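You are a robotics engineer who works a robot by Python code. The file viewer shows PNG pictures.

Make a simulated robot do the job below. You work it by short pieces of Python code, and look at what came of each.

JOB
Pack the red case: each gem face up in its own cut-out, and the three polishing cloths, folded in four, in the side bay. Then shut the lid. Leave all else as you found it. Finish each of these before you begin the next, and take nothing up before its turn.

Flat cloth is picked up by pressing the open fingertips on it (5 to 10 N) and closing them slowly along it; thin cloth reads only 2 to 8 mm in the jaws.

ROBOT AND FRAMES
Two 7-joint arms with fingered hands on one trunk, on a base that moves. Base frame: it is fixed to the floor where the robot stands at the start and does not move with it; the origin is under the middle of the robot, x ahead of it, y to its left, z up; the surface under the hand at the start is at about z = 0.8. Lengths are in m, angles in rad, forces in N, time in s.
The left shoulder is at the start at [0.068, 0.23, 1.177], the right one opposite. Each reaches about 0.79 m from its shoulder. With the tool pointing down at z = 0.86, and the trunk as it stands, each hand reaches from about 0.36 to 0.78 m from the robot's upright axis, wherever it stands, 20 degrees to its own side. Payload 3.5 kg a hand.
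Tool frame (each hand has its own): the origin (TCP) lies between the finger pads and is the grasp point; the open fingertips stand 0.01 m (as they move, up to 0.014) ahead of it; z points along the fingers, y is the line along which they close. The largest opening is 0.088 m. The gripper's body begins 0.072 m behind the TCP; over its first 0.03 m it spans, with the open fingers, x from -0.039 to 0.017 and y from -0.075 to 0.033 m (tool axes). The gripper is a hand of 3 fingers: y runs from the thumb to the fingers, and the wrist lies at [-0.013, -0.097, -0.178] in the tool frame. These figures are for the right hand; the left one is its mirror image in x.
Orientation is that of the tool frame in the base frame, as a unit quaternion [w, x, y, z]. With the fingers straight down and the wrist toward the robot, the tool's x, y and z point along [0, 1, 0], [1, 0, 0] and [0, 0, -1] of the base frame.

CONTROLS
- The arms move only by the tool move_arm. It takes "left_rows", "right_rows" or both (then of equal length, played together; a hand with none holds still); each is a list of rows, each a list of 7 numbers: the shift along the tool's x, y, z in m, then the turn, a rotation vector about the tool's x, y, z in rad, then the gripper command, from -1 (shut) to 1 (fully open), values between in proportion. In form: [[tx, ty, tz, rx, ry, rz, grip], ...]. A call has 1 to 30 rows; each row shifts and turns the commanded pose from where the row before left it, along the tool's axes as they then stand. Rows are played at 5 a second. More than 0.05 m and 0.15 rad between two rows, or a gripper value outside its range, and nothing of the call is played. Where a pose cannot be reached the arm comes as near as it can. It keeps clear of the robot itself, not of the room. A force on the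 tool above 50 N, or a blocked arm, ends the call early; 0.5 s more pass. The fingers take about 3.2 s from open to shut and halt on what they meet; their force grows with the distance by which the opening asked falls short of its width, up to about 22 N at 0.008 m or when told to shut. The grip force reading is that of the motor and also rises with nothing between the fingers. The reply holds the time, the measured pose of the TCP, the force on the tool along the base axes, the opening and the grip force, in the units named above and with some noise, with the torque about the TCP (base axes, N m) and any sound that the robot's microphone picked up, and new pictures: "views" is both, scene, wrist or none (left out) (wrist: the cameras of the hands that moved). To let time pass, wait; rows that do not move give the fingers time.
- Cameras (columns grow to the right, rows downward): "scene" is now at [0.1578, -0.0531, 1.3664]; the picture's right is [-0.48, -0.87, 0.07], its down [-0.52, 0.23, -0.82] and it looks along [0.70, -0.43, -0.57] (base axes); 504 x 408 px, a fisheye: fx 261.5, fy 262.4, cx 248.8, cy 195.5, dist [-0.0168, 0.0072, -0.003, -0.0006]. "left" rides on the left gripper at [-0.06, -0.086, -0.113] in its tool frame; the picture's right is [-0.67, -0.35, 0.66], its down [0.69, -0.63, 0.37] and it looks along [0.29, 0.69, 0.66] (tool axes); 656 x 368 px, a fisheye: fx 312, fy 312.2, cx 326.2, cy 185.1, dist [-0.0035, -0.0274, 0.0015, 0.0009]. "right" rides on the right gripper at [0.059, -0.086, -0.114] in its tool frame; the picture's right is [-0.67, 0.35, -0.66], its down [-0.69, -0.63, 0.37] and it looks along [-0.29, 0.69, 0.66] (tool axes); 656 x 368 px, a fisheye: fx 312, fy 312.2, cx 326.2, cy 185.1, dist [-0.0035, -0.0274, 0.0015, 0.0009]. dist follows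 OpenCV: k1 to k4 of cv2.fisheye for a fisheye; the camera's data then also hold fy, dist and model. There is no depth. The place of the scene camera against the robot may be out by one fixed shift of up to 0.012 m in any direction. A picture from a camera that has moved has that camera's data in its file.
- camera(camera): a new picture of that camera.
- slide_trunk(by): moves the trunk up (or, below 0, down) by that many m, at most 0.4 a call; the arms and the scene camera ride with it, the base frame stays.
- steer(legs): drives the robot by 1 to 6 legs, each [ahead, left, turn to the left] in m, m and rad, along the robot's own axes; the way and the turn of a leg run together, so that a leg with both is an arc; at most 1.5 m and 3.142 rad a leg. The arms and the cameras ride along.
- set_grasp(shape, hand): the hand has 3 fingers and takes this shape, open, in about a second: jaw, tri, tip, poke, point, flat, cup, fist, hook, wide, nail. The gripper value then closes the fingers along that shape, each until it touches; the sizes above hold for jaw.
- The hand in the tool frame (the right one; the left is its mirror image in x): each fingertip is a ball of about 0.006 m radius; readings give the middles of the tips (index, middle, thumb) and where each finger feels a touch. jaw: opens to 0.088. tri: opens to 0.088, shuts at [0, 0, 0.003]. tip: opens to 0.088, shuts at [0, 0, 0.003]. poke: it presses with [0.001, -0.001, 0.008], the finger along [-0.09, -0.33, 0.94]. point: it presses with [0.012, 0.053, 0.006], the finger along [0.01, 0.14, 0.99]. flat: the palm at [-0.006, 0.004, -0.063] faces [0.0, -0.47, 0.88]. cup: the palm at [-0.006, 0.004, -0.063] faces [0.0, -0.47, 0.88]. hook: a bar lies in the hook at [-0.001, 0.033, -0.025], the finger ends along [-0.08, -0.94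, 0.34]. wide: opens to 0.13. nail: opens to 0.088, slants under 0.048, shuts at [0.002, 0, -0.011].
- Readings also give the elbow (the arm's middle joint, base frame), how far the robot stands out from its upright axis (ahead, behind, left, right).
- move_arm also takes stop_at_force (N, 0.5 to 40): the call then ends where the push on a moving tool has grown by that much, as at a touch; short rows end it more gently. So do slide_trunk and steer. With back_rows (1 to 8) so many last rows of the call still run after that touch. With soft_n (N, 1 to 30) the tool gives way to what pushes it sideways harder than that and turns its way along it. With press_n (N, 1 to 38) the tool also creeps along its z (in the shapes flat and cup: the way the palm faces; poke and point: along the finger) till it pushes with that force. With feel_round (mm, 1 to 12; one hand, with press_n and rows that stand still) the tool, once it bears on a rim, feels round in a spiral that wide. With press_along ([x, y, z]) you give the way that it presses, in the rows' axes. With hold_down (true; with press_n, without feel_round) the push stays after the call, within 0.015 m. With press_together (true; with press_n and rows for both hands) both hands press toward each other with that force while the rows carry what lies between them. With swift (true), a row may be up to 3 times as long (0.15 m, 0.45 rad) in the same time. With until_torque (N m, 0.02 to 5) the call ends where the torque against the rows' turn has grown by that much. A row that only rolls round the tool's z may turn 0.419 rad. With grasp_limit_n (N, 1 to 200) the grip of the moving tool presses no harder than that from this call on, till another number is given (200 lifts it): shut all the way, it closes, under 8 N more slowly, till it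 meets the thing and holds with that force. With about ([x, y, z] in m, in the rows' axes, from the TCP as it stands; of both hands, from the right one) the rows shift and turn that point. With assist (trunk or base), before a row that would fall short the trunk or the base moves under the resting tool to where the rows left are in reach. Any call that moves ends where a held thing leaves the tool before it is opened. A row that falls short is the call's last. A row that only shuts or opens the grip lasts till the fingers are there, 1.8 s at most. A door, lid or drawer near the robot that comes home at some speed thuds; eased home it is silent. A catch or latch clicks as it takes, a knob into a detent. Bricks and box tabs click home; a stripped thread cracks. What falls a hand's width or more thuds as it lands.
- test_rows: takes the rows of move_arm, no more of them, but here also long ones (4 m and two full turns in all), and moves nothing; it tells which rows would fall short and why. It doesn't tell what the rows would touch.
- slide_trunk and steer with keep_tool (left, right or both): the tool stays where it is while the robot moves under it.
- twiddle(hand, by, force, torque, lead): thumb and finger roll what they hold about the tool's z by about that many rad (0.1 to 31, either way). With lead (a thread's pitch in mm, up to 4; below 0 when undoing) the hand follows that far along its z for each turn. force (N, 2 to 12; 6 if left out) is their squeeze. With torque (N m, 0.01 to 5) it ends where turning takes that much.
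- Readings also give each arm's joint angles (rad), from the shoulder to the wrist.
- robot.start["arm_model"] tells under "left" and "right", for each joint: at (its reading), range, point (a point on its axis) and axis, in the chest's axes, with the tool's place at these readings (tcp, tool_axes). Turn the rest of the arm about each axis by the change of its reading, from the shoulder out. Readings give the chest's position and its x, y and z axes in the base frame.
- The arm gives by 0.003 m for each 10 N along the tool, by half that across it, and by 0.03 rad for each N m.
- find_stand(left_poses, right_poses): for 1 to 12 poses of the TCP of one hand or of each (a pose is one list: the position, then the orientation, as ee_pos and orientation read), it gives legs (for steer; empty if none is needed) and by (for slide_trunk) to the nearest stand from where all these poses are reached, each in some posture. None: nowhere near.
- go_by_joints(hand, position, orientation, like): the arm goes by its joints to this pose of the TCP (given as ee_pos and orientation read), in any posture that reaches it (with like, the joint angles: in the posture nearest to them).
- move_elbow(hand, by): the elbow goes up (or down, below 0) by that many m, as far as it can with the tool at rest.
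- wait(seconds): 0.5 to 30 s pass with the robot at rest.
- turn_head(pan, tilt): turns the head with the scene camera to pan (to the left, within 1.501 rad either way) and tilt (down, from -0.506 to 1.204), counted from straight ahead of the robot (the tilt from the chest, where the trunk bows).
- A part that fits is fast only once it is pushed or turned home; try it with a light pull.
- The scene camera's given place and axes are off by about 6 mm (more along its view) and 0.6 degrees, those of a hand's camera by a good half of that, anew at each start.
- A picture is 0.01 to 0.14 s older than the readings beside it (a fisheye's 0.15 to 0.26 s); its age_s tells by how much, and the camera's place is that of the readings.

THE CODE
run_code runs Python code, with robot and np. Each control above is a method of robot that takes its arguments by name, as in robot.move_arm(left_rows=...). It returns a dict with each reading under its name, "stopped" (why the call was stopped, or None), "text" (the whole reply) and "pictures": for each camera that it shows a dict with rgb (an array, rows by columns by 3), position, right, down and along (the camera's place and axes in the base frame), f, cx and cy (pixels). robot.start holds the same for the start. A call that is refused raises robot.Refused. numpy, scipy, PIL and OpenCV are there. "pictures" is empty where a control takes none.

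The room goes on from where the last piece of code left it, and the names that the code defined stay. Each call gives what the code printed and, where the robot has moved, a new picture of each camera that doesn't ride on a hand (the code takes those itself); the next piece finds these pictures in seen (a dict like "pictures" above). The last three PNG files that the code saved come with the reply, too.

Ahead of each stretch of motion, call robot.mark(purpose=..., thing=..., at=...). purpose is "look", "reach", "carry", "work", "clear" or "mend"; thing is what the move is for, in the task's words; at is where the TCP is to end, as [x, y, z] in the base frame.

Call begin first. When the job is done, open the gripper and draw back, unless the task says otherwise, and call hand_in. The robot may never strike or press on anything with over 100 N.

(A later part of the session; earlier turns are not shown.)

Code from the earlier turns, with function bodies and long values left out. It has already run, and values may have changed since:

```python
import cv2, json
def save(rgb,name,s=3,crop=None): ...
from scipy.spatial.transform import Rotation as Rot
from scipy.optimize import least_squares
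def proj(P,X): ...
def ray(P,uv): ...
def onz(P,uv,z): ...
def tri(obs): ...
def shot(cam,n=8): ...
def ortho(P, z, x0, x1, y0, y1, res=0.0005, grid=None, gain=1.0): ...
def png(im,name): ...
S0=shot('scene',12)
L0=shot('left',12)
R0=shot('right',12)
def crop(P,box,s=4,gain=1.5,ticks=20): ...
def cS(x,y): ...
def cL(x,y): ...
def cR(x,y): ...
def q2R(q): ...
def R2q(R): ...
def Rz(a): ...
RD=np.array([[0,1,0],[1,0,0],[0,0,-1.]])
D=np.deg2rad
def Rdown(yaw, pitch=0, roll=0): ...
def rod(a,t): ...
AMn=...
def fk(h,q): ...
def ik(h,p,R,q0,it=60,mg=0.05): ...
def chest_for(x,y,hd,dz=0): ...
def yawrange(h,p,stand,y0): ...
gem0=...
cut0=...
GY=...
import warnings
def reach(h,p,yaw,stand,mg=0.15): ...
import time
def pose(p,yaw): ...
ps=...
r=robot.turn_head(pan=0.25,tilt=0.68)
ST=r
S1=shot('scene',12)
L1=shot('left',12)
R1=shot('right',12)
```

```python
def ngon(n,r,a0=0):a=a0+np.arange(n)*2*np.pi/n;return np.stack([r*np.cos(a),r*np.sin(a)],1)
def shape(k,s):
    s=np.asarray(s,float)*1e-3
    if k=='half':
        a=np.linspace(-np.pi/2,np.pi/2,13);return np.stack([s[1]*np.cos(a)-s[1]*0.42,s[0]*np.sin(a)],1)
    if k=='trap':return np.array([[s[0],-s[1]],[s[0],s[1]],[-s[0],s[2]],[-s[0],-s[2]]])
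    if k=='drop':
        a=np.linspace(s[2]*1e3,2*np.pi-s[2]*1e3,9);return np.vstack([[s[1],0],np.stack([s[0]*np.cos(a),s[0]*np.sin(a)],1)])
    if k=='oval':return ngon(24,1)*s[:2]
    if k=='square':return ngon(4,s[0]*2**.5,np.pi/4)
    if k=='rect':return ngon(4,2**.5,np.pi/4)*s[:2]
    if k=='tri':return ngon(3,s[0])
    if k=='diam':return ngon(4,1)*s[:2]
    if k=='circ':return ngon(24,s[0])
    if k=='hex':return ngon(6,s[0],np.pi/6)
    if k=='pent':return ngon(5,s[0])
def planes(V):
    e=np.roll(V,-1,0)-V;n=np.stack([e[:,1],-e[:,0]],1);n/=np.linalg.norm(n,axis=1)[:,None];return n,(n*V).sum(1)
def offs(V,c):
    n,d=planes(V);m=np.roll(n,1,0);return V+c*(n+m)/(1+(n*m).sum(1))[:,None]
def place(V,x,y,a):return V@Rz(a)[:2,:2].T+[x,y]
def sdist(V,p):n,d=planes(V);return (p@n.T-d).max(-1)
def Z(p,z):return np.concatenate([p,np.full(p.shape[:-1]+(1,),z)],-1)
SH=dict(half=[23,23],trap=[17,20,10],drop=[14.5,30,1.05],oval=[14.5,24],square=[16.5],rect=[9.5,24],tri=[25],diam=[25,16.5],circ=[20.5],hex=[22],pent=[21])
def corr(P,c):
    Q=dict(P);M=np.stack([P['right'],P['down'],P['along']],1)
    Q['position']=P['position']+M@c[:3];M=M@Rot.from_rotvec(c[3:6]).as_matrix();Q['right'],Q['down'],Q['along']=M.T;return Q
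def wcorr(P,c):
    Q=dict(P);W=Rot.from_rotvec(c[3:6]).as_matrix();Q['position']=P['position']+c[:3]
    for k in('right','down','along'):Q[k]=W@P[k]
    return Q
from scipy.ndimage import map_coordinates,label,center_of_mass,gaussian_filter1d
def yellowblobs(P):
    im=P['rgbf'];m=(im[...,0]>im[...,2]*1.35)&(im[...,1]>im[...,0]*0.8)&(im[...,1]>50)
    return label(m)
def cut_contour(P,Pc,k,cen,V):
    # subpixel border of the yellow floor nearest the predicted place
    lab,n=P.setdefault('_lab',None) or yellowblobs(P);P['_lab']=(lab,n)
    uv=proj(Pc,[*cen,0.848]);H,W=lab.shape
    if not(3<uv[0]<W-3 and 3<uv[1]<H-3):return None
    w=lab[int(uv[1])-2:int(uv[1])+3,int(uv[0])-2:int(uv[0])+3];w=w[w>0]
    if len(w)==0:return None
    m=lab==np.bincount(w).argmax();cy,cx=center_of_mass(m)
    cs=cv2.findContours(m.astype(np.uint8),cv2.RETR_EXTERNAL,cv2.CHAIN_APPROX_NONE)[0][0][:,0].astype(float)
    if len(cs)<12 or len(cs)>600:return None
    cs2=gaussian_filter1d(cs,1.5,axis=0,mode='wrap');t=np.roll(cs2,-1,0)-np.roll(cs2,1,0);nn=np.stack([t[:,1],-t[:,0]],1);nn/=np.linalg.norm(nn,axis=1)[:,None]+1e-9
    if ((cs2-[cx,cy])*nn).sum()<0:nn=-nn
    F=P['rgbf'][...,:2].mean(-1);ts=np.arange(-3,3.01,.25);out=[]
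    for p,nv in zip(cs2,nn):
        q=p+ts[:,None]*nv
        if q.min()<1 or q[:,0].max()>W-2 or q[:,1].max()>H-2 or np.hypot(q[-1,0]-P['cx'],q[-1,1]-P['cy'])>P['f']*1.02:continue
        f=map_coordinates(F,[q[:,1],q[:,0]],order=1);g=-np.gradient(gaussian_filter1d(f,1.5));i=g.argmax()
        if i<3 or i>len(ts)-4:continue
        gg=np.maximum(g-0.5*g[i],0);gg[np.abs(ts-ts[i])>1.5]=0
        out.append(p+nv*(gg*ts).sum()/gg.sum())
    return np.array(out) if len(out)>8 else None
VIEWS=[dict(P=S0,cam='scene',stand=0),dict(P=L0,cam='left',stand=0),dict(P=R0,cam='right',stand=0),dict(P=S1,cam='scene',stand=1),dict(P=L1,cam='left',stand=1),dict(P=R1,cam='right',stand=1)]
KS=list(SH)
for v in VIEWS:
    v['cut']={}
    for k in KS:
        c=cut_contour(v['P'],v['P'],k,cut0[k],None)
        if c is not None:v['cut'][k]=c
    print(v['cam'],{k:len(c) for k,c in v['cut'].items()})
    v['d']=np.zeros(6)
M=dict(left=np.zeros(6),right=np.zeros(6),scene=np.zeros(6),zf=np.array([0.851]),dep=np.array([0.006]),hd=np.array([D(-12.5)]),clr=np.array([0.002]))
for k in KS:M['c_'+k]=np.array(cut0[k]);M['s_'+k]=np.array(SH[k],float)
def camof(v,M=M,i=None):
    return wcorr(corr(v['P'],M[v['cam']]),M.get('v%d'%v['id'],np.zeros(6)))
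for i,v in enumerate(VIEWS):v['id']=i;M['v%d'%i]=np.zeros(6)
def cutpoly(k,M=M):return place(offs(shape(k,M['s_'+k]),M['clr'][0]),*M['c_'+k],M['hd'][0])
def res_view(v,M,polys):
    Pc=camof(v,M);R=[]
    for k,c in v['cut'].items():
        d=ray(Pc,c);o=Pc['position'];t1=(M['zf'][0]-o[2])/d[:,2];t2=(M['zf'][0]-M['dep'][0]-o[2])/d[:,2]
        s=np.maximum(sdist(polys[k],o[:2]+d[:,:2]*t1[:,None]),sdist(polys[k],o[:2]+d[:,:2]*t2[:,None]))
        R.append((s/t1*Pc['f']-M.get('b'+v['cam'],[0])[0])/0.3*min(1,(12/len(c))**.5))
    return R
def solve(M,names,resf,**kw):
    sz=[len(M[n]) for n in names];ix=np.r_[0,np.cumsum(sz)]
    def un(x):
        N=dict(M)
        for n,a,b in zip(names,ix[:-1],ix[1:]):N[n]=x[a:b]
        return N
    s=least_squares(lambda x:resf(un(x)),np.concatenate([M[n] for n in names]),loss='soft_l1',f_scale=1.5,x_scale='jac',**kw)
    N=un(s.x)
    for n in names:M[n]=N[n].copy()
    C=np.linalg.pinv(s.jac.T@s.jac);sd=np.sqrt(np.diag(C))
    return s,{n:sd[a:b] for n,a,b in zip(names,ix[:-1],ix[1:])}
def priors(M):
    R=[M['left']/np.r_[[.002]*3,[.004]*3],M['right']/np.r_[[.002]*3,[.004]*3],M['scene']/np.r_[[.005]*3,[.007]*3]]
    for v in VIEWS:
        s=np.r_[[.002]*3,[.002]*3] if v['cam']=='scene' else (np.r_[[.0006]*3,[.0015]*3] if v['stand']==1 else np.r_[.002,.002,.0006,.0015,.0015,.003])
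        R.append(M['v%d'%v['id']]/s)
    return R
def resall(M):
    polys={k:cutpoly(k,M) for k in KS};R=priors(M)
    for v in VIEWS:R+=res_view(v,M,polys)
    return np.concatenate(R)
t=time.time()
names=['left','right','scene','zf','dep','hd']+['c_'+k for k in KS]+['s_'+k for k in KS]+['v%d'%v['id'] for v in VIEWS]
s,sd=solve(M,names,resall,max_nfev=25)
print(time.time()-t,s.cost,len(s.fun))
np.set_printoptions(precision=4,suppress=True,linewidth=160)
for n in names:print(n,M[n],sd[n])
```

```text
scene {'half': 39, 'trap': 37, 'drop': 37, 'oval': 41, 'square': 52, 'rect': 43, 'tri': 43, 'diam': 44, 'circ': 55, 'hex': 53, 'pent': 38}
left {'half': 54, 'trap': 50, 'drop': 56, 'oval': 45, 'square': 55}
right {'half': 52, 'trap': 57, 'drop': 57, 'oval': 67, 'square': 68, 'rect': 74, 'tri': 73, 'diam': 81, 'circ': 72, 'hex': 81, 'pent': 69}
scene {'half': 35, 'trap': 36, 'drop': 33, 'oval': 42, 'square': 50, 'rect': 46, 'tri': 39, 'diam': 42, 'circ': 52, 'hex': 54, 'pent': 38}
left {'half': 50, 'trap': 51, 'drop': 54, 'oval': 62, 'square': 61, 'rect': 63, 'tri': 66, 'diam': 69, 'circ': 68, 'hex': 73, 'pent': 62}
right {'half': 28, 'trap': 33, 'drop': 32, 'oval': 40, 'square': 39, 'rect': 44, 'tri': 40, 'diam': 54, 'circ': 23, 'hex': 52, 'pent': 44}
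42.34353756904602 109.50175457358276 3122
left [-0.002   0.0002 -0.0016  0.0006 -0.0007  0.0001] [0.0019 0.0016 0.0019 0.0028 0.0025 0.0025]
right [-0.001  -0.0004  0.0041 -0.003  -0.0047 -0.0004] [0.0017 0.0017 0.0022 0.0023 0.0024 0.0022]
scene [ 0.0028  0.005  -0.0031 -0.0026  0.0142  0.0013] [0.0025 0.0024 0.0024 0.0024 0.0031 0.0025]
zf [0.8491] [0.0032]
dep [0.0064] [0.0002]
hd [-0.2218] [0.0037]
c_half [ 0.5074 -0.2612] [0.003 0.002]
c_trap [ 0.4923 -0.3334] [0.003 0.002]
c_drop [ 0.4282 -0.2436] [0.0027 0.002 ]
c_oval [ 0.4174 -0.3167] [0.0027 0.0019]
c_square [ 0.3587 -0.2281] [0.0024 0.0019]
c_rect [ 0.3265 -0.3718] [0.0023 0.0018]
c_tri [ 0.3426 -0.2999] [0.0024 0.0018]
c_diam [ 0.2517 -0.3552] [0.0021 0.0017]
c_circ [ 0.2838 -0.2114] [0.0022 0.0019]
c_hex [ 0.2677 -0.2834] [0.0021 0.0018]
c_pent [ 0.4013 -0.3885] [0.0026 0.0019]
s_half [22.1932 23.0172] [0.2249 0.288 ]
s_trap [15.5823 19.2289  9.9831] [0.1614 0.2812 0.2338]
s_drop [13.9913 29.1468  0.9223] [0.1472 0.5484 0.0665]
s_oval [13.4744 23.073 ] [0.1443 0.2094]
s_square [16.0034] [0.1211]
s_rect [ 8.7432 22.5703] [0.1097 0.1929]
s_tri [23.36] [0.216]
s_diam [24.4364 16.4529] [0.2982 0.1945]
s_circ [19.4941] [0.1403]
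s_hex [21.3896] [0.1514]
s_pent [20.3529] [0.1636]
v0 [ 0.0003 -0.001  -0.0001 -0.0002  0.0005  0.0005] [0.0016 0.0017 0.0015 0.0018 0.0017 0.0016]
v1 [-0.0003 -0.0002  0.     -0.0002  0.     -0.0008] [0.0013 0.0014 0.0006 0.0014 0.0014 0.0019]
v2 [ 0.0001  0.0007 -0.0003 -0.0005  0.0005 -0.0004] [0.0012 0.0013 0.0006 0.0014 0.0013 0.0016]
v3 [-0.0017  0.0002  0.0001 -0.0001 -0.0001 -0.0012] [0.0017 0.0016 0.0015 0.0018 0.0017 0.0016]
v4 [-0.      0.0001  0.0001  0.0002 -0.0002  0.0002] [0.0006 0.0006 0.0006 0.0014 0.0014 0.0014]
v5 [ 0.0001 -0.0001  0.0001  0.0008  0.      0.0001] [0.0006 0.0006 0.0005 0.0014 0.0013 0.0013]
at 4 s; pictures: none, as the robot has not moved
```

```python
M['zt']=np.array([0.80]);M['gh']=np.array([0.016]);M['sh']=np.array([0.006]);M['sf']=np.array([0.55])
g0yaw=dict(half=-153.7,trap=-99.4,drop=77.4,oval=53,square=32,rect=-3,tri=-32,diam=-15,circ=0,hex=0,pent=18)
gi=dict(gem0);gi['drop']=(.475,-.023)
for k in KS:M['g_'+k]=np.r_[gi[k],D(g0yaw[k])]
def gem3(k,M,pose=None,z=None):
    V=shape(k,M['s_'+k]);g=M['g_'+k] if pose is None else pose;z=M['zt'][0] if z is None else z
    cen=V.mean(0) if k in('drop','half') else np.zeros(2)
    Vs=(V-cen)*M['sf'][0]+cen
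    return np.stack([Z(place(V,*g),z),Z(place(V,*g),z+M['gh'][0]),Z(place(Vs,*g),z+M['gh'][0]+M['sh'][0])])
def hull_of(uv):
    p=uv.reshape(-1,2);ix=cv2.convexHull(p.astype(np.float32),returnPoints=False)[:,0];return ix
def hullsd(uv,pts):
    p=uv.reshape(-1,2);H=p[hull_of(uv)];e=np.roll(H,-1,0)-H;ok=np.linalg.norm(e,axis=1)>1e-3
    n=np.stack([e[:,1],-e[:,0]],1)[ok];n/=np.linalg.norm(n,axis=1)[:,None];H=H[ok]
    if ((H-p.mean(0))*n).sum()<0:n=-n
    return (pts@n.T-(n*H).sum(1)).max(1)
def gem_edges(P,Pc,G,rng=4,mask=None,thr=5):
    uv=proj(Pc,G);n=G.shape[1];p=uv.reshape(-1,2);ix=hull_of(uv);out=[];im=P['rgbf'];H,W=im.shape[:2];c=p.mean(0)
    ts=np.arange(-rng-1.5,rng+1.51,.25)
    for a,b in zip(ix,np.roll(ix,-1)):
        L=np.linalg.norm(p[b]-p[a])
        if L<0.7:continue
        t=(p[b]-p[a])/L;nv=np.array([t[1],-t[0]]);nv*=np.sign(nv@(p[a]-c));stone=max(a,b)>=2*n
        m=max(1,int(L/1.3))
        for s in (np.arange(m)+.5)/m:
            p0=p[a]+s*L*t;q=p0+ts[:,None]*nv
            if q.min()<1 or q[:,0].max()>W-2 or q[:,1].max()>H-2 or np.hypot(p0[0]-P['cx'],p0[1]-P['cy'])>P['f']*1.0:continue
            if mask is not None and mask[int(p0[1]+.5),int(p0[0]+.5)]:continue
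            f=np.stack([map_coordinates(im[...,j],[q[:,1],q[:,0]],order=1) for j in range(3)],1)
            o=f[-3:].mean(0)
            if not(o[2]>o[0]*1.08 and o[0]>28 and o[1]<o[2]*0.95):continue
            df=np.gradient(gaussian_filter1d(f,1.5,axis=0),axis=0)*4
            g=np.linalg.norm(df,axis=1)/1.7 if stone else np.maximum(df[:,2]-0.75*df[:,0],0)
            pk=[i for i in range(4,len(ts)-4) if g[i]>=g[i-1] and g[i]>g[i+1] and g[i]>max(thr,0.5*g[4:-4].max())]
            if not pk:continue
            i=pk[-1];gg=np.maximum(g-0.6*g[i],0);gg[np.abs(ts-ts[i])>1.0]=0
            out.append(p0+nv*(gg*ts).sum()/gg.sum())
    return np.array(out).reshape(-1,2)
def fingermask(P,h,tips,rad=0.009):
    # rough capsules from the tips back to the knuckles (tool frame), for a hand camera
    m=np.zeros(P['rgb'].shape[:2],np.uint8);T,R=P['T'],P['R']
    for tp,base in zip(tips,[[tips[0][0],0.03,-0.06],[tips[1][0],0.03,-0.06],[0,-0.04,-0.085]]):
        for s in np.linspace(0,1,25):
            X=T+R@(np.array(tp)*(1-s)+np.array(base)*s);u=proj(P,X);cv2.circle(m,(int(u[0]),int(u[1])),int(P['f']*(rad+.008*s)/np.linalg.norm(X-P['position'])),1,-1)
    return m
def fitgem(v,k,M,pose=None,z=None,iters=(5,3,2),mask=None):
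    Pc=camof(v);g=np.array(M['g_'+k] if pose is None else pose,float);g00=g.copy()
    for rng in iters:
        E=gem_edges(v['P'],Pc,gem3(k,M,g,z),rng,mask)
        if len(E)<10:return g,E,9
        f=lambda x:np.r_[hullsd(proj(Pc,gem3(k,M,x,z)),E),(x-g00)/[.02,.02,.5 if k!='circ' else .001]]
        s=least_squares(f,g,loss='soft_l1',f_scale=0.4,x_scale=[.001,.001,.05]);g=s.x
    return g,E,np.median(np.abs(s.fun[:-3]))
def tile(ims,cols=4):
    h=max(i.shape[0] for i in ims);w=max(i.shape[1] for i in ims);rows=-(-len(ims)//cols);o=np.zeros((rows*h,cols*w,3),np.uint8)
    for j,i in enumerate(ims):o[j//cols*h:j//cols*h+i.shape[0],j%cols*w:j%cols*w+i.shape[1]]=i
    return o
def overlay(P,Pc,curves,cen,half=20,s=7,pts=None,gain=1.4):
    c=proj(Pc,cen);x0,y0=int(c[0])-half,int(c[1])-half;im=crop(P,(x0,y0,x0+2*half,y0+2*half),s,gain,0)
    for C,col in curves:cv2.polylines(im,[np.round((proj(Pc,C)-[x0,y0])*s*16).astype(np.int32)],True,col,1,cv2.LINE_AA,4)
    if pts is not None:
        for q in pts:cv2.circle(im,tuple(int(a) for a in np.round((q-[x0,y0])*s)),1,(255,0,0),-1)
    return im
ims=[]
for vi in(0,1,2,3):
    v=VIEWS[vi];v['gem']={}
    for k in KS:
        if vi in(1,2) and k not in('half','trap','drop','oval','square'):continue
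        g,E,e=fitgem(v,k,M);v['gem'][k]=E
        print(vi,k,np.round(g[:2],4),round(np.rad2deg(g[2]),1),len(E),round(e,2))
        G=gem3(k,M,g);ims.append(overlay(v['P'],camof(v),[(c,(0,255,0)) for c in G],G[1].mean(0),18,6,E))
png(tile(ims,7),'a.png')
```

```text
0 half [ 0.4711 -0.1133] -154.3 29 0.56
0 trap [ 0.4051 -0.0159] -100.8 42 0.58
0 drop [ 0.4778 -0.0229] 79.8 34 0.7
0 oval [ 0.549 -0.009] 36.0 19 0.4
0 square [ 0.3855 -0.1225] 31.4 26 0.17
0 rect [ 0.3078 -0.0004] -4.9 29 0.13
0 tri [0.3783 0.0886] -26.5 41 0.21
0 diam [0.5259 0.1586] -24.8 36 0.55
0 circ [0.4273 0.1744] 0.0 29 0.45
0 hex [0.4449 0.253 ] -8.4 18 0.34
0 pent [0.352 0.222] 18.0 7 9
1 half [ 0.4688 -0.113 ] -155.0 46 0.97
1 trap [ 0.404  -0.0165] -99.7 53 0.57
1 drop [ 0.4759 -0.0237] 72.8 43 0.98
1 oval [ 0.5469 -0.0074] 33.8 25 0.3
1 square [ 0.3845 -0.1236] 15.0 44 1.53
2 half [ 0.4698 -0.1123] -146.0 47 0.61
2 trap [ 0.4056 -0.0144] -102.0 48 0.61
2 drop [ 0.4785 -0.0194] 88.7 37 0.98
2 oval [ 0.5495 -0.0079] 48.0 27 0.44
2 square [ 0.3869 -0.123 ] 30.3 35 0.26
3 half [ 0.4722 -0.1125] -154.5 28 0.48
3 trap [ 0.4064 -0.0151] -98.8 36 0.4
3 drop [ 0.4801 -0.0209] 83.4 28 0.6
3 oval [ 0.5502 -0.0081] 39.8 19 0.23
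3 square [ 0.387  -0.1215] 37.0 24 0.22
3 rect [ 0.3096 -0.0013] -4.3 25 0.18
3 tri [0.3799 0.0893] -26.2 36 0.48
3 diam [0.5273 0.1596] -23.0 30 0.38
3 circ [0.4289 0.1758] -0.0 30 0.26
3 hex [0.4454 0.2554] -5.5 18 0.2
3 pent [0.3564 0.2233] 18.7 34 0.31
at 4 s; pictures: a.png
```

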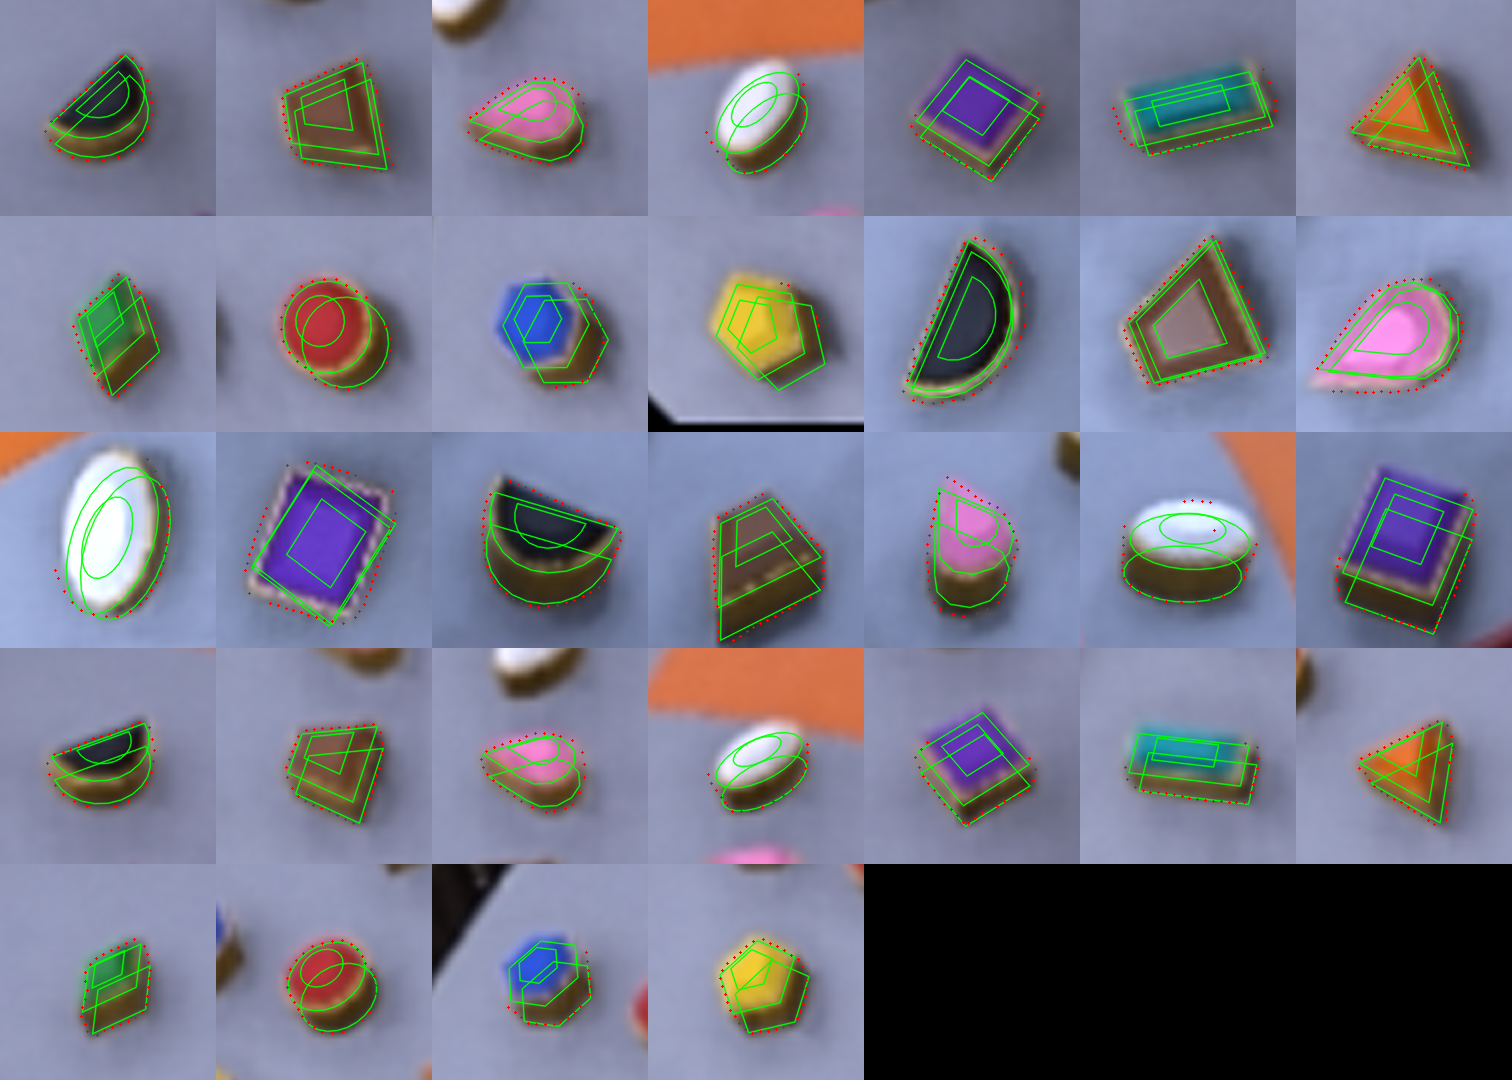

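```python
from scipy.interpolate import PchipInterpolator
from scipy.spatial.transform import Slerp
r=robot.camera(camera='left');print([k for k in r.keys()])
GRIP={'left':1.0,'right':1.0}
def g_of(w):return float(np.clip(2*w/0.088-1,-1,1))
def cur(h):return np.array(ST[h+'_ee_pos']),q2R(ST[h+'_orientation'])
def yawof(R):return np.rad2deg(np.arctan2(R[1,1],R[0,1]))
YAW={'left':-12.6,'right':-12.6}
def ypr(R,near):
    e=Rot.from_matrix(RD.T@R).as_euler('ZXY',degrees=True);y=-e[0];y+=360*round((near-y)/360);return np.array([y,e[1],e[2]])
def traj(h,wps,v=0.035,w=0.11,n=None,start=None,ease=True):
    # wps: (pos, yaw or (yaw,pitch,roll), grip or None)
    p0,R0=start or cur(h);A=[np.r_[p0,ypr(R0,YAW[h]),GRIP[h]]]
    for p,y,g in wps:
        y=np.r_[y,0,0][:3];A.append(np.r_[p,y,A[-1][6] if g is None else g])
    A=np.array(A);dt=np.maximum(np.maximum(np.linalg.norm(np.diff(A[:,:3],axis=0),axis=1)/v,np.linalg.norm(D(np.diff(A[:,3:6],axis=0)),axis=1)/w),0.6)
    T=np.r_[0,np.cumsum(dt)];f=PchipInterpolator(T,A);N=n or max(1,int(np.ceil(T[-1]*(1.15 if ease else 1))))
    while True:
        s=(np.arange(N)+1)/N
        if ease and N>2:
            vv=np.minimum(1,np.minimum(np.arange(N)+0.8,N-np.arange(N)-0.4)/2.2);s=np.cumsum(vv)/vv.sum()
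        B=f(s*T[-1]);rows=[];p,R=p0,R0
        for b in B:
            Rn=Rdown(*b[3:6]);rows.append([*(R.T@(b[:3]-p)),*Rot.from_matrix(R.T@Rn).as_rotvec(),float(np.clip(b[6],-1,1))]);p,R=b[:3],Rn
        rr=np.array(rows)
        if np.linalg.norm(rr[:,:3],axis=1).max()<0.049 and np.linalg.norm(rr[:,3:6],axis=1).max()<0.148:break
        N+=1
    return [[float(x) for x in r] for r in rows],B
def brief(r,h):
    p=np.array(r[h+'_ee_pos']);print(h,'t',r['time_s'],'pos',p,'ypr',np.round(ypr(q2R(r[h+'_orientation']),YAW[h]),1),'F',r[h+'_force'],'w',r[h+'_grip_width'],'gf',r[h+'_gripper_force'],'stop',r['stopped'])
    ex=[l for l in r['text'].split('\n') if not l.startswith(('time_s','left_','right_','trunk travel','robot x','stands out','chest','head pan')) or 'touch' in l]
    if ex:print('   ',ex)
def play(rows,**kw):
    global ST
    hs=list(rows);N=len(rows[hs[0]])
    for i in range(0,N,30):
        r=robot.move_arm(**{h+'_rows':rows[h][i:i+30] for h in hs},**kw);ST=r
        for h in hs:
            GRIP[h]=rows[h][min(i+29,N-1)][6];YAW[h]=ypr(q2R(r[h+'_orientation']),YAW[h]-sum(np.rad2deg(x[5]) for x in rows[h][i:i+30]))[0]
        if r['stopped']:break
    for h in hs:brief(r,h)
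    return r
def test(rows):
    return robot.test_rows(**{h+'_rows':(v if len(v)<=30 else None) for h,v in rows.items()})['text']
def go(h,wps,v=0.035,w=0.11,n=None,ease=True,check=True,**kw):
    rows,B=traj(h,wps,v,w,n,ease=ease)
    if check and len(rows)<=30:
        t=test({h:rows})
        if 'short' in t and 'no row' not in t.lower():print('TEST:',t);raise RuntimeError('falls short')
    return play({h:rows},**kw)
rows,B=traj('left',[([0.386,-0.1225,0.97],-54,g_of(.056)),([0.386,-0.1225,0.88],-58.6,g_of(.056))])
print(B);print(test({'left':rows}))
```

```text
['stopped', 'text', 'taken', 'pictures']
[[  0.3455  -0.2547   1.249  -14.9487   0.0834   0.0668   0.9512]
 [  0.3518  -0.2342   1.2261 -19.8873   0.0705   0.0564   0.846 ]
 [  0.3589  -0.211    1.1975 -25.5368   0.0558   0.0447   0.7268]
 [  0.3653  -0.19     1.1682 -30.7609   0.0426   0.0341   0.6191]
 [  0.371   -0.1714   1.1384 -35.5592   0.0309   0.0247   0.5239]
 [  0.3759  -0.1555   1.1079 -39.9314   0.0209   0.0167   0.4423]
 [  0.3799  -0.1425   1.0769 -43.8772   0.0126   0.0101   0.3755]
 [  0.3829  -0.1326   1.0455 -47.3962   0.0064   0.0051   0.3244]
 [  0.385   -0.1259   1.0137 -50.4882   0.0021   0.0017   0.2902]
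 [  0.3859  -0.1227   0.9815 -53.1528   0.0002   0.0001   0.274 ]
 [  0.386   -0.1225   0.9488 -55.3915   0.       0.       0.2727]
 [  0.386   -0.1225   0.9147 -57.2084   0.       0.       0.2727]
 [  0.386   -0.1225   0.8895 -58.2629   0.       0.       0.2727]
 [  0.386   -0.1225   0.88   -58.6      0.       0.       0.2727]]
every row is in reach
left fingertips at the last pose, as now bent (base frame): [[0.406, -0.166, 0.877], [0.419, -0.16, 0.876], [0.359, -0.079, 0.878]]
at 4 s; pictures: scene
```

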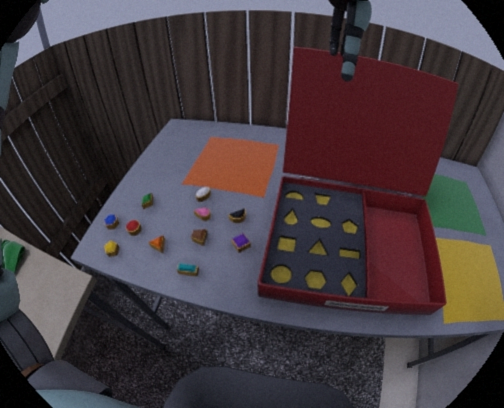

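```python
def go(h,wps,v=0.035,w=0.11,n=None,ease=True,check=True,**kw):
    rows,B=traj(h,wps,v,w,n,ease=ease)
    if check and len(rows)<=30:
        t=test({h:rows})
        if not t.startswith('every row'):print('TEST:',t);raise RuntimeError('falls short')
    return play({h:rows},**kw)
def addview(h,n=8):
    P=shot(h,n);P['T'],P['R']=cur(h);P['tips']=np.array(ST[h+'_fingertips'])
    v=dict(P=P,cam=h,stand=1,id=len(VIEWS),cut={},gem={});M['v%d'%v['id']]=np.zeros(6);VIEWS.append(v);return v
robot.mark(purpose='reach',thing='square gem',at=[0.386,-0.1225,0.816])
r=go('left',[([0.386,-0.1225,0.97],-54,g_of(.056)),([0.386,-0.1225,0.88],-58.6,g_of(.056))])
print(r['text'])
v=addview('left');png(crop(v['P'],(0,0,656,368),2,1.2),'a.png');png(crop(v['P'],(250,130,520,368),5,1.2),'b.png')
```

```text
left t 7.5 pos [ 0.3857 -0.1216  0.8795] ypr [-58.6  -0.1  -0.1] F [-0.1, -0.4, -0.9] w 0.0545 gf 0.0 stop None
    ["left joints allow a turn about the tool's z of: [4.538, -1.396]"]
time_s: 7.5
left_ee_pos: [0.3857, -0.1216, 0.8795]
left_orientation: [0.001, 0.963, 0.271, -0.001]
left_force: [-0.1, -0.4, -0.9]
left_ft_torque: [0.06, 0.07, -0.04]
left_grip_width: 0.0545
left_gripper_force: 0.0
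left_shape: jaw
left_fingertips: [[-0.0048, 0.0344, 0.0041], [0.008, 0.0339, 0.0029], [0.0001, -0.0355, 0.0018]]
left_joint angles: [1.326, 1.162, -1.419, 2.021, 1.272, -0.803, 0.773]
left_elbow: [0.267, 0.231, 1.143]
right_ee_pos: [0.095, -0.6331, 1.1889]
right_orientation: [0.001, 0.782, 0.624, 0.001]
right_force: [-0.2, 0.8, -0.7]
right_ft_torque: [-0.12, -0.04, -0.14]
right_grip_width: 0.0876
right_gripper_force: 0.1
right_shape: jaw
right_fingertips: [[0.0051, 0.0492, 0.0016], [-0.0096, 0.0495, 0.0028], [0.0004, -0.0496, 0.0008]]
right_joint angles: [-0.602, 1.538, 1.506, 2.11, 2.433, -1.991, 1.098]
right_elbow: [-0.222, -0.672, 1.185]
left joints allow a turn about the tool's z of: [4.538, -1.396]
trunk travel left (down, up): [-0.226, 0.228]
robot x, y, heading: [-0.1124, -0.1451, -0.22]
stands out: [0.53, 0.25, 0.52, 0.61]
chest position: [-0.0972, -0.1491, 1.1523]
chest axes: [[0.966, -0.2182, -0.1389], [0.2204, 0.9754, 0.0003], [0.1355, -0.031, 0.9903]]
head pan, tilt: [0.25, 0.679]
at 7 s; pictures: scene, a.png, b.png
```

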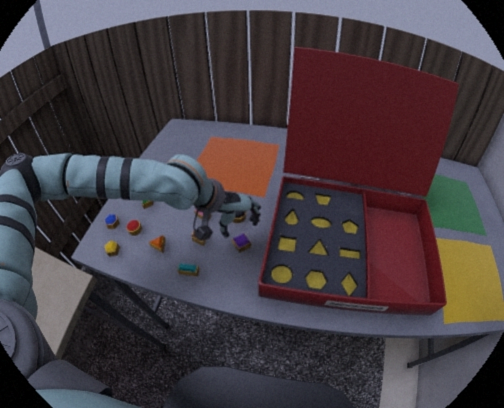

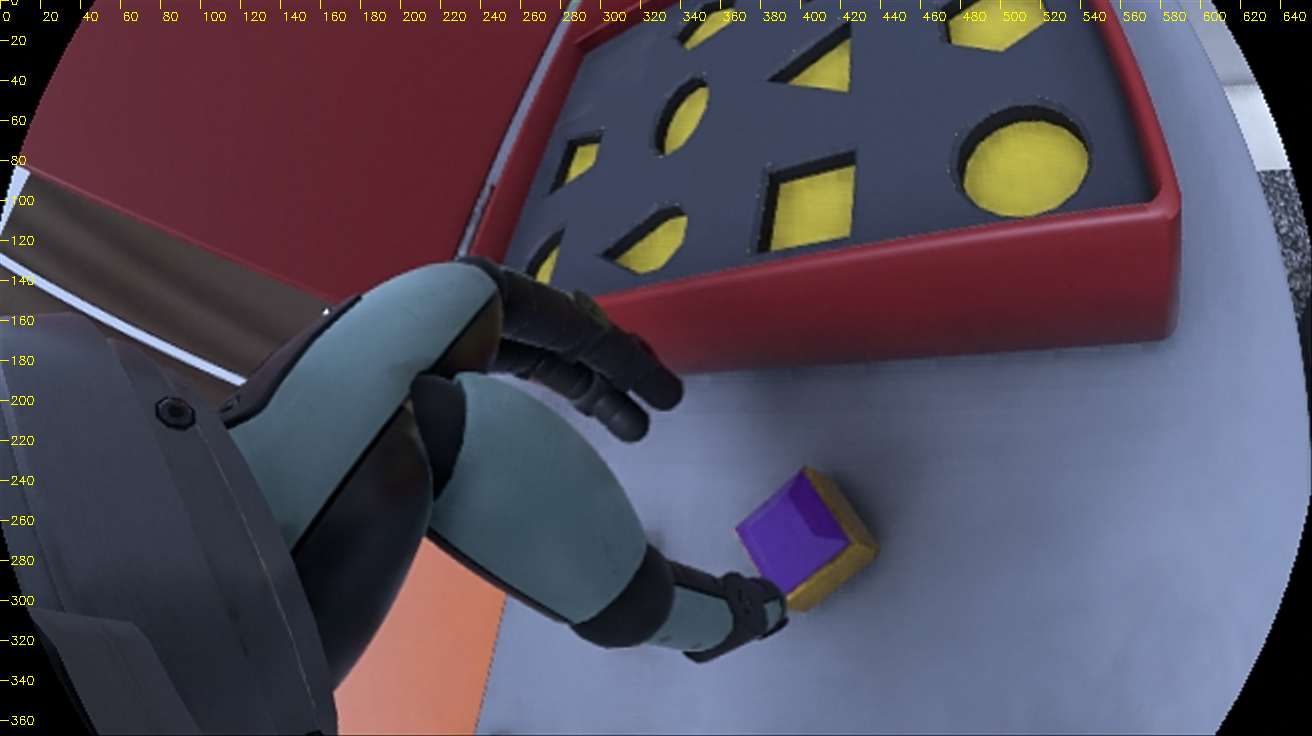

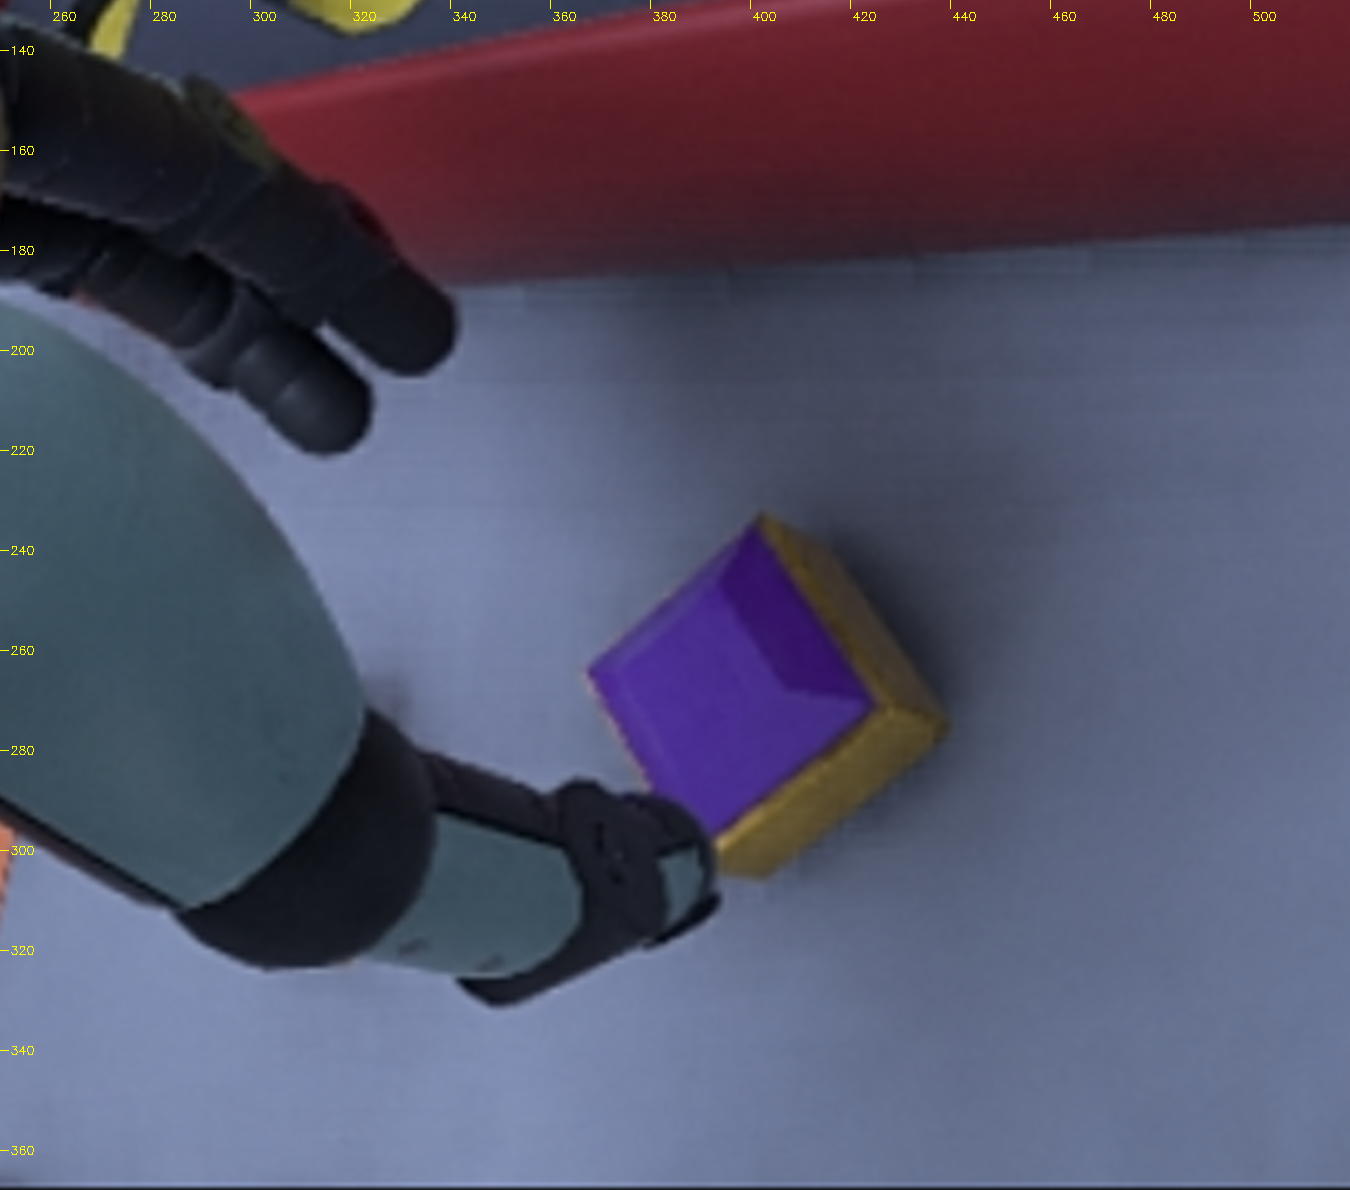

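```python
CI=dict(position=np.zeros(3),right=np.array([1.,0,0]),down=np.array([0,1.,0]),along=np.array([0,0,1.]))
def rv(w):
    t=np.linalg.norm(w);return np.eye(3) if t<1e-12 else rod(w/t,t)
def camof(v,M_=None):
    M_=M if M_ is None else M_;P=v['P'];c=M_[v['cam']];d=M_['v%d'%v['id']]
    A=np.stack([P['right'],P['down'],P['along']],1);pos=P['position']+A@c[:3]+d[:3];A=rv(d[3:])@A@rv(c[3:])
    return dict(position=pos,right=A[:,0],down=A[:,1],along=A[:,2],A=A,f=P['f'],fy=P['fy'],cx=P['cx'],cy=P['cy'],dist=P['dist'])
for c in('left','right','scene'):M['bc'+c]=np.zeros(1);M['bg'+c]=np.zeros(1)
def blocks():
    B=[]
    for v in VIEWS:
        cam=v['cam'];vn='v%d'%v['id'];Pl=dict(v['P']);Pl.update(CI)
        for k,c in v.get('cut',{}).items():
            dl=ray(Pl,c)
            def f(N,v=v,k=k,dl=dl,cam=cam):
                Pc=camof(v,N);d=dl@Pc['A'].T;o=Pc['position'];t1=(N['zf'][0]-o[2])/d[:,2];t2=(N['zf'][0]-N['dep'][0]-o[2])/d[:,2]
                V=cutpoly(k,N);n,dd=planes(V)
                s1=(o[:2]+d[:,:2]*t1[:,None])@n.T-dd;s2=(o[:2]+d[:,:2]*t2[:,None])@n.T-dd
                s=np.maximum(s1,s2);j=s.argmax(1);sl=(d[:,:2]*n[j]).sum(1)/d[:,2]
                return (s.max(1)/np.sqrt(1+sl**2)/t1*Pc['f']-N['bc'+cam][0])/0.3
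            B.append((f,[cam,vn,'zf','dep','hd','clr','c_'+k,'s_'+k,'bc'+cam],min(1,12/len(c)),('cut',v['id'],k)))
        for k,E in v.get('gem',{}).items():
            if len(E)<10:continue
            gn=v.get('gn',{}).get(k,'g_'+k)
            def f(N,v=v,k=k,E=E,cam=cam,gn=gn):return (hullsd(proj(camof(v,N),gem3(k,N,N[gn])),E)-N['bg'+cam][0])/0.4
            B.append((f,[cam,vn,'zt','gh','sh',gn,'s_'+k,'bg'+cam],min(1,12/len(E)),('gem',v['id'],k)))
        for X,uv,sg in v.get('tip',[]):
            def f(N,v=v,X=X,uv=uv,sg=sg):
                N=dict(N);N['v%d'%v['id']]=np.zeros(6);return (proj(camof(v,N),X)-uv)/sg
            B.append((f,[cam],1,('tip',v['id'],0)))
    return B
PRI={}
def prior(n):
    if n in PRI:return PRI[n]
    if n in('left','right'):return np.zeros(6),np.r_[[.002]*3,[.004]*3]
    if n=='scene':return np.zeros(6),np.r_[[.005]*3,[.007]*3]
    if n[0]=='v':
        v=VIEWS[int(n[1:])]
        return np.zeros(6),(np.r_[[.002]*3,[.002]*3] if v['cam']=='scene' else (np.r_[[.0005]*3,[.0015]*3] if v['stand']==1 else np.r_[.002,.002,.0006,.0015,.0015,.003]))
    if n[:2] in('bc','bg'):return np.zeros(1),np.array([.5])
    if n[:2]=='g_':return M[n].copy(),np.array([.02,.02,.3 if 'circ' not in n else .001])
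    if n[:2]=='s_':return M[n].copy(),np.full(len(M[n]),2.)
    return M[n].copy(),np.full(len(M[n]),.02)
def BA(its=4,fix=(),sel=None,show=True):
    B=[b for b in blocks() if sel is None or sel(b[3])];names=[]
    for b in B:
        for n in b[1]:
            if n not in names and n not in fix:names.append(n)
    ix={};o=0
    for n in names:ix[n]=np.arange(o,o+len(M[n]));o+=len(M[n])
    for it in range(its):
        H=np.zeros((o,o));g=np.zeros(o);cost=0;worst=[]
        for f,dep,wt,tag in B:
            r0=f(M);cols=[];J=[]
            for n in dep:
                if n not in ix:continue
                for j in range(len(M[n])):
                    N=dict(M);x=M[n].copy();e=1e-3 if n[:2] in('s_','bc','bg') else 2e-6;x[j]+=e;N[n]=x;J.append((f(N)-r0)/e);cols.append(ix[n][j])
            if not J:continue
            J=np.array(J).T;w=wt/(1+(r0/2)**2);H[np.ix_(cols,cols)]+=J.T@(J*w[:,None]);g[cols]+=J.T@(w*r0);cost+=(w*r0**2).sum();worst.append((round(float(np.median(np.abs(r0))),1),tag))
        for n in names:
            mu,sg=prior(n);H[ix[n],ix[n]]+=1/sg**2;g[ix[n]]+=(M[n]-mu)/sg**2
        dx=-np.linalg.solve(H,g)
        for n in names:M[n]=M[n]+dx[ix[n]]
    sd=np.sqrt(np.diag(np.linalg.inv(H)))
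    if show:
        print('cost',round(cost,1),sorted(worst)[-5:])
        for n in('left','zf','dep','hd','clr','zt','gh','sh','bcleft','bgleft'):
            if n in ix:print(n,M[n],sd[ix[n]])
    return {n:sd[ix[n]] for n in names}
def cutedges(v,ks=None,mask=None):
    # yellow-floor border found along normals of the predicted outline
    P=v['P'];Pc=camof(v);im=P['rgbf'];F=im[...,:2].mean(-1);H,W=F.shape;out={}
    for k in ks or KS:
        V=cutpoly(k);o=Pc['position'];zf=M['zf'][0];zb=zf-M['dep'][0]
        Vb=o[:2]+(V-o[:2])*(zf-o[2])/(zb-o[2])
        a,I=cv2.intersectConvexConvex((V*1000).astype(np.float32),(Vb*1000).astype(np.float32))
        if I is None or len(I)<3:continue
        I=I[:,0]/1000.;uv=proj(Pc,Z(I.astype(float),zf));c=uv.mean(0);ts=np.arange(-7,7.01,.25);E=[]
        for p,q in zip(uv,np.roll(uv,-1,0)):
            L=np.linalg.norm(q-p)
            if L<1:continue
            t=(q-p)/L;nv=np.array([t[1],-t[0]]);nv*=np.sign(nv@(p-c));m=max(1,int(L/1.5))
            for s in (np.arange(m)+.5)/m:
                p0=p+s*L*t;Q=p0+ts[:,None]*nv
                if Q.min()<1 or Q[:,0].max()>W-2 or Q[:,1].max()>H-2 or np.hypot(p0[0]-P['cx'],p0[1]-P['cy'])>P['f']*.97:continue
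                if mask is not None and mask[int(p0[1]),int(p0[0])]:continue
                f=map_coordinates(F,[Q[:,1],Q[:,0]],order=1);g=-np.gradient(gaussian_filter1d(f,1.5))*4;i=g.argmax()
                if i<8 or i>len(ts)-6 or g[i]<8:continue
                ci=im[int(Q[i-8,1]+.5),int(Q[i-8,0]+.5)]
                if not(ci[0]>1.3*ci[2] and ci[1]>.85*ci[0]):continue
                gg=np.maximum(g-0.5*g[i],0);gg[np.abs(ts-ts[i])>1.5]=0;E.append(p0+nv*(gg*ts).sum()/gg.sum())
        if len(E)>12:out[k]=np.array(E)
    return out
def fmask(v):return fingermask(v['P'],v['cam'],v['P']['tips'])
v['cut']=cutedges(v,['square','circ','drop','oval','tri','trap','hex'],fmask(v));print({k:len(c) for k,c in v['cut'].items()})
g,E,e=fitgem(v,'square',M,iters=(8,5,3),mask=fmask(v));v['gem']={'square':E};print(g,len(E),e)
P=v['P'];v['tip']=[(P['T']+P['R']@P['tips'][0],np.array([332.3,196]),1.5),(P['T']+P['R']@P['tips'][1],np.array([315,211.7]),1.5)]
print([proj(camof(v),t[0]) for t in v['tip']])
t=time.time();sd=BA(6);print(time.time()-t)
for k in KS:print(k,M['g_'+k][:2],np.rad2deg(M['g_'+k][2]).round(1),M['c_'+k],M['s_'+k])
G=gem3('square',M);png(overlay(v['P'],camof(v),[(c,(0,255,0)) for c in G],G[1].mean(0),55,8,E),'a.png')
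V=cutpoly('square');V2=cutpoly('circ');png(overlay(v['P'],camof(v),[(Z(x,z),(0,255,0)) for x in(V,V2) for z in(M['zf'][0],M['zf'][0]-M['dep'][0])],np.r_[(V.mean(0)+V2.mean(0))/2,.85],100,6,np.vstack([v['cut']['square'],v['cut']['circ']])),'b.png')
```

```text
{'square': 36, 'circ': 32, 'drop': 35, 'oval': 44, 'tri': 32, 'trap': 34, 'hex': 21}
[ 0.3858 -0.1178  0.565 ] 78 0.672694826173398
[array([326.6757, 193.2299]), array([310.8911, 207.9996])]
cost 393.2 [(0.8, ('gem', 1, 'trap')), (0.8, ('gem', 3, 'oval')), (1.0, ('gem', 0, 'oval')), (1.2, ('gem', 6, 'square')), (2.7, ('gem', 1, 'square'))]
left [-0.0047 -0.0015 -0.0008  0.0011  0.0007  0.0003] [0.0006 0.0006 0.0011 0.0018 0.0016 0.0018]
zf [0.8473] [0.0011]
dep [0.0076] [0.0001]
hd [-0.2209] [0.0032]
clr [0.0014] [0.0002]
zt [0.8009] [0.0013]
gh [0.0175] [0.0005]
sh [0.007] [0.0007]
bcleft [-0.0008] [0.0591]
bgleft [0.6273] [0.1155]
3.9231557846069336
half [ 0.4718 -0.1117] -154.3 [ 0.5114 -0.2608] [23.2584 24.7975]
trap [ 0.4069 -0.0142] -98.7 [ 0.4963 -0.3337] [16.3797 20.0447 10.4879]
drop [ 0.4793 -0.0207] 79.9 [ 0.4317 -0.2431] [14.8363 31.1092  1.0228]
oval [ 0.5532 -0.0064] 42.3 [ 0.4209 -0.3168] [14.3423 24.0214]
square [ 0.3891 -0.1208] 32.9 [ 0.3617 -0.2274] [16.9079]
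rect [0.3109 0.0005] -5.1 [ 0.3292 -0.3722] [ 9.5191 23.5151]
tri [0.3801 0.0902] -26.1 [ 0.3455 -0.2997] [24.9127]
diam [0.528  0.1608] -21.4 [ 0.2538 -0.3555] [25.8385 17.3315]
circ [0.4292 0.1766] 0.0 [ 0.2864 -0.2106] [20.3545]
hex [0.4475 0.2574] -6.4 [ 0.2702 -0.2831] [22.3768]
pent [0.357  0.2243] 18.2 [ 0.4046 -0.3892] [21.3615]
at 7 s; pictures: a.png, b.png
```

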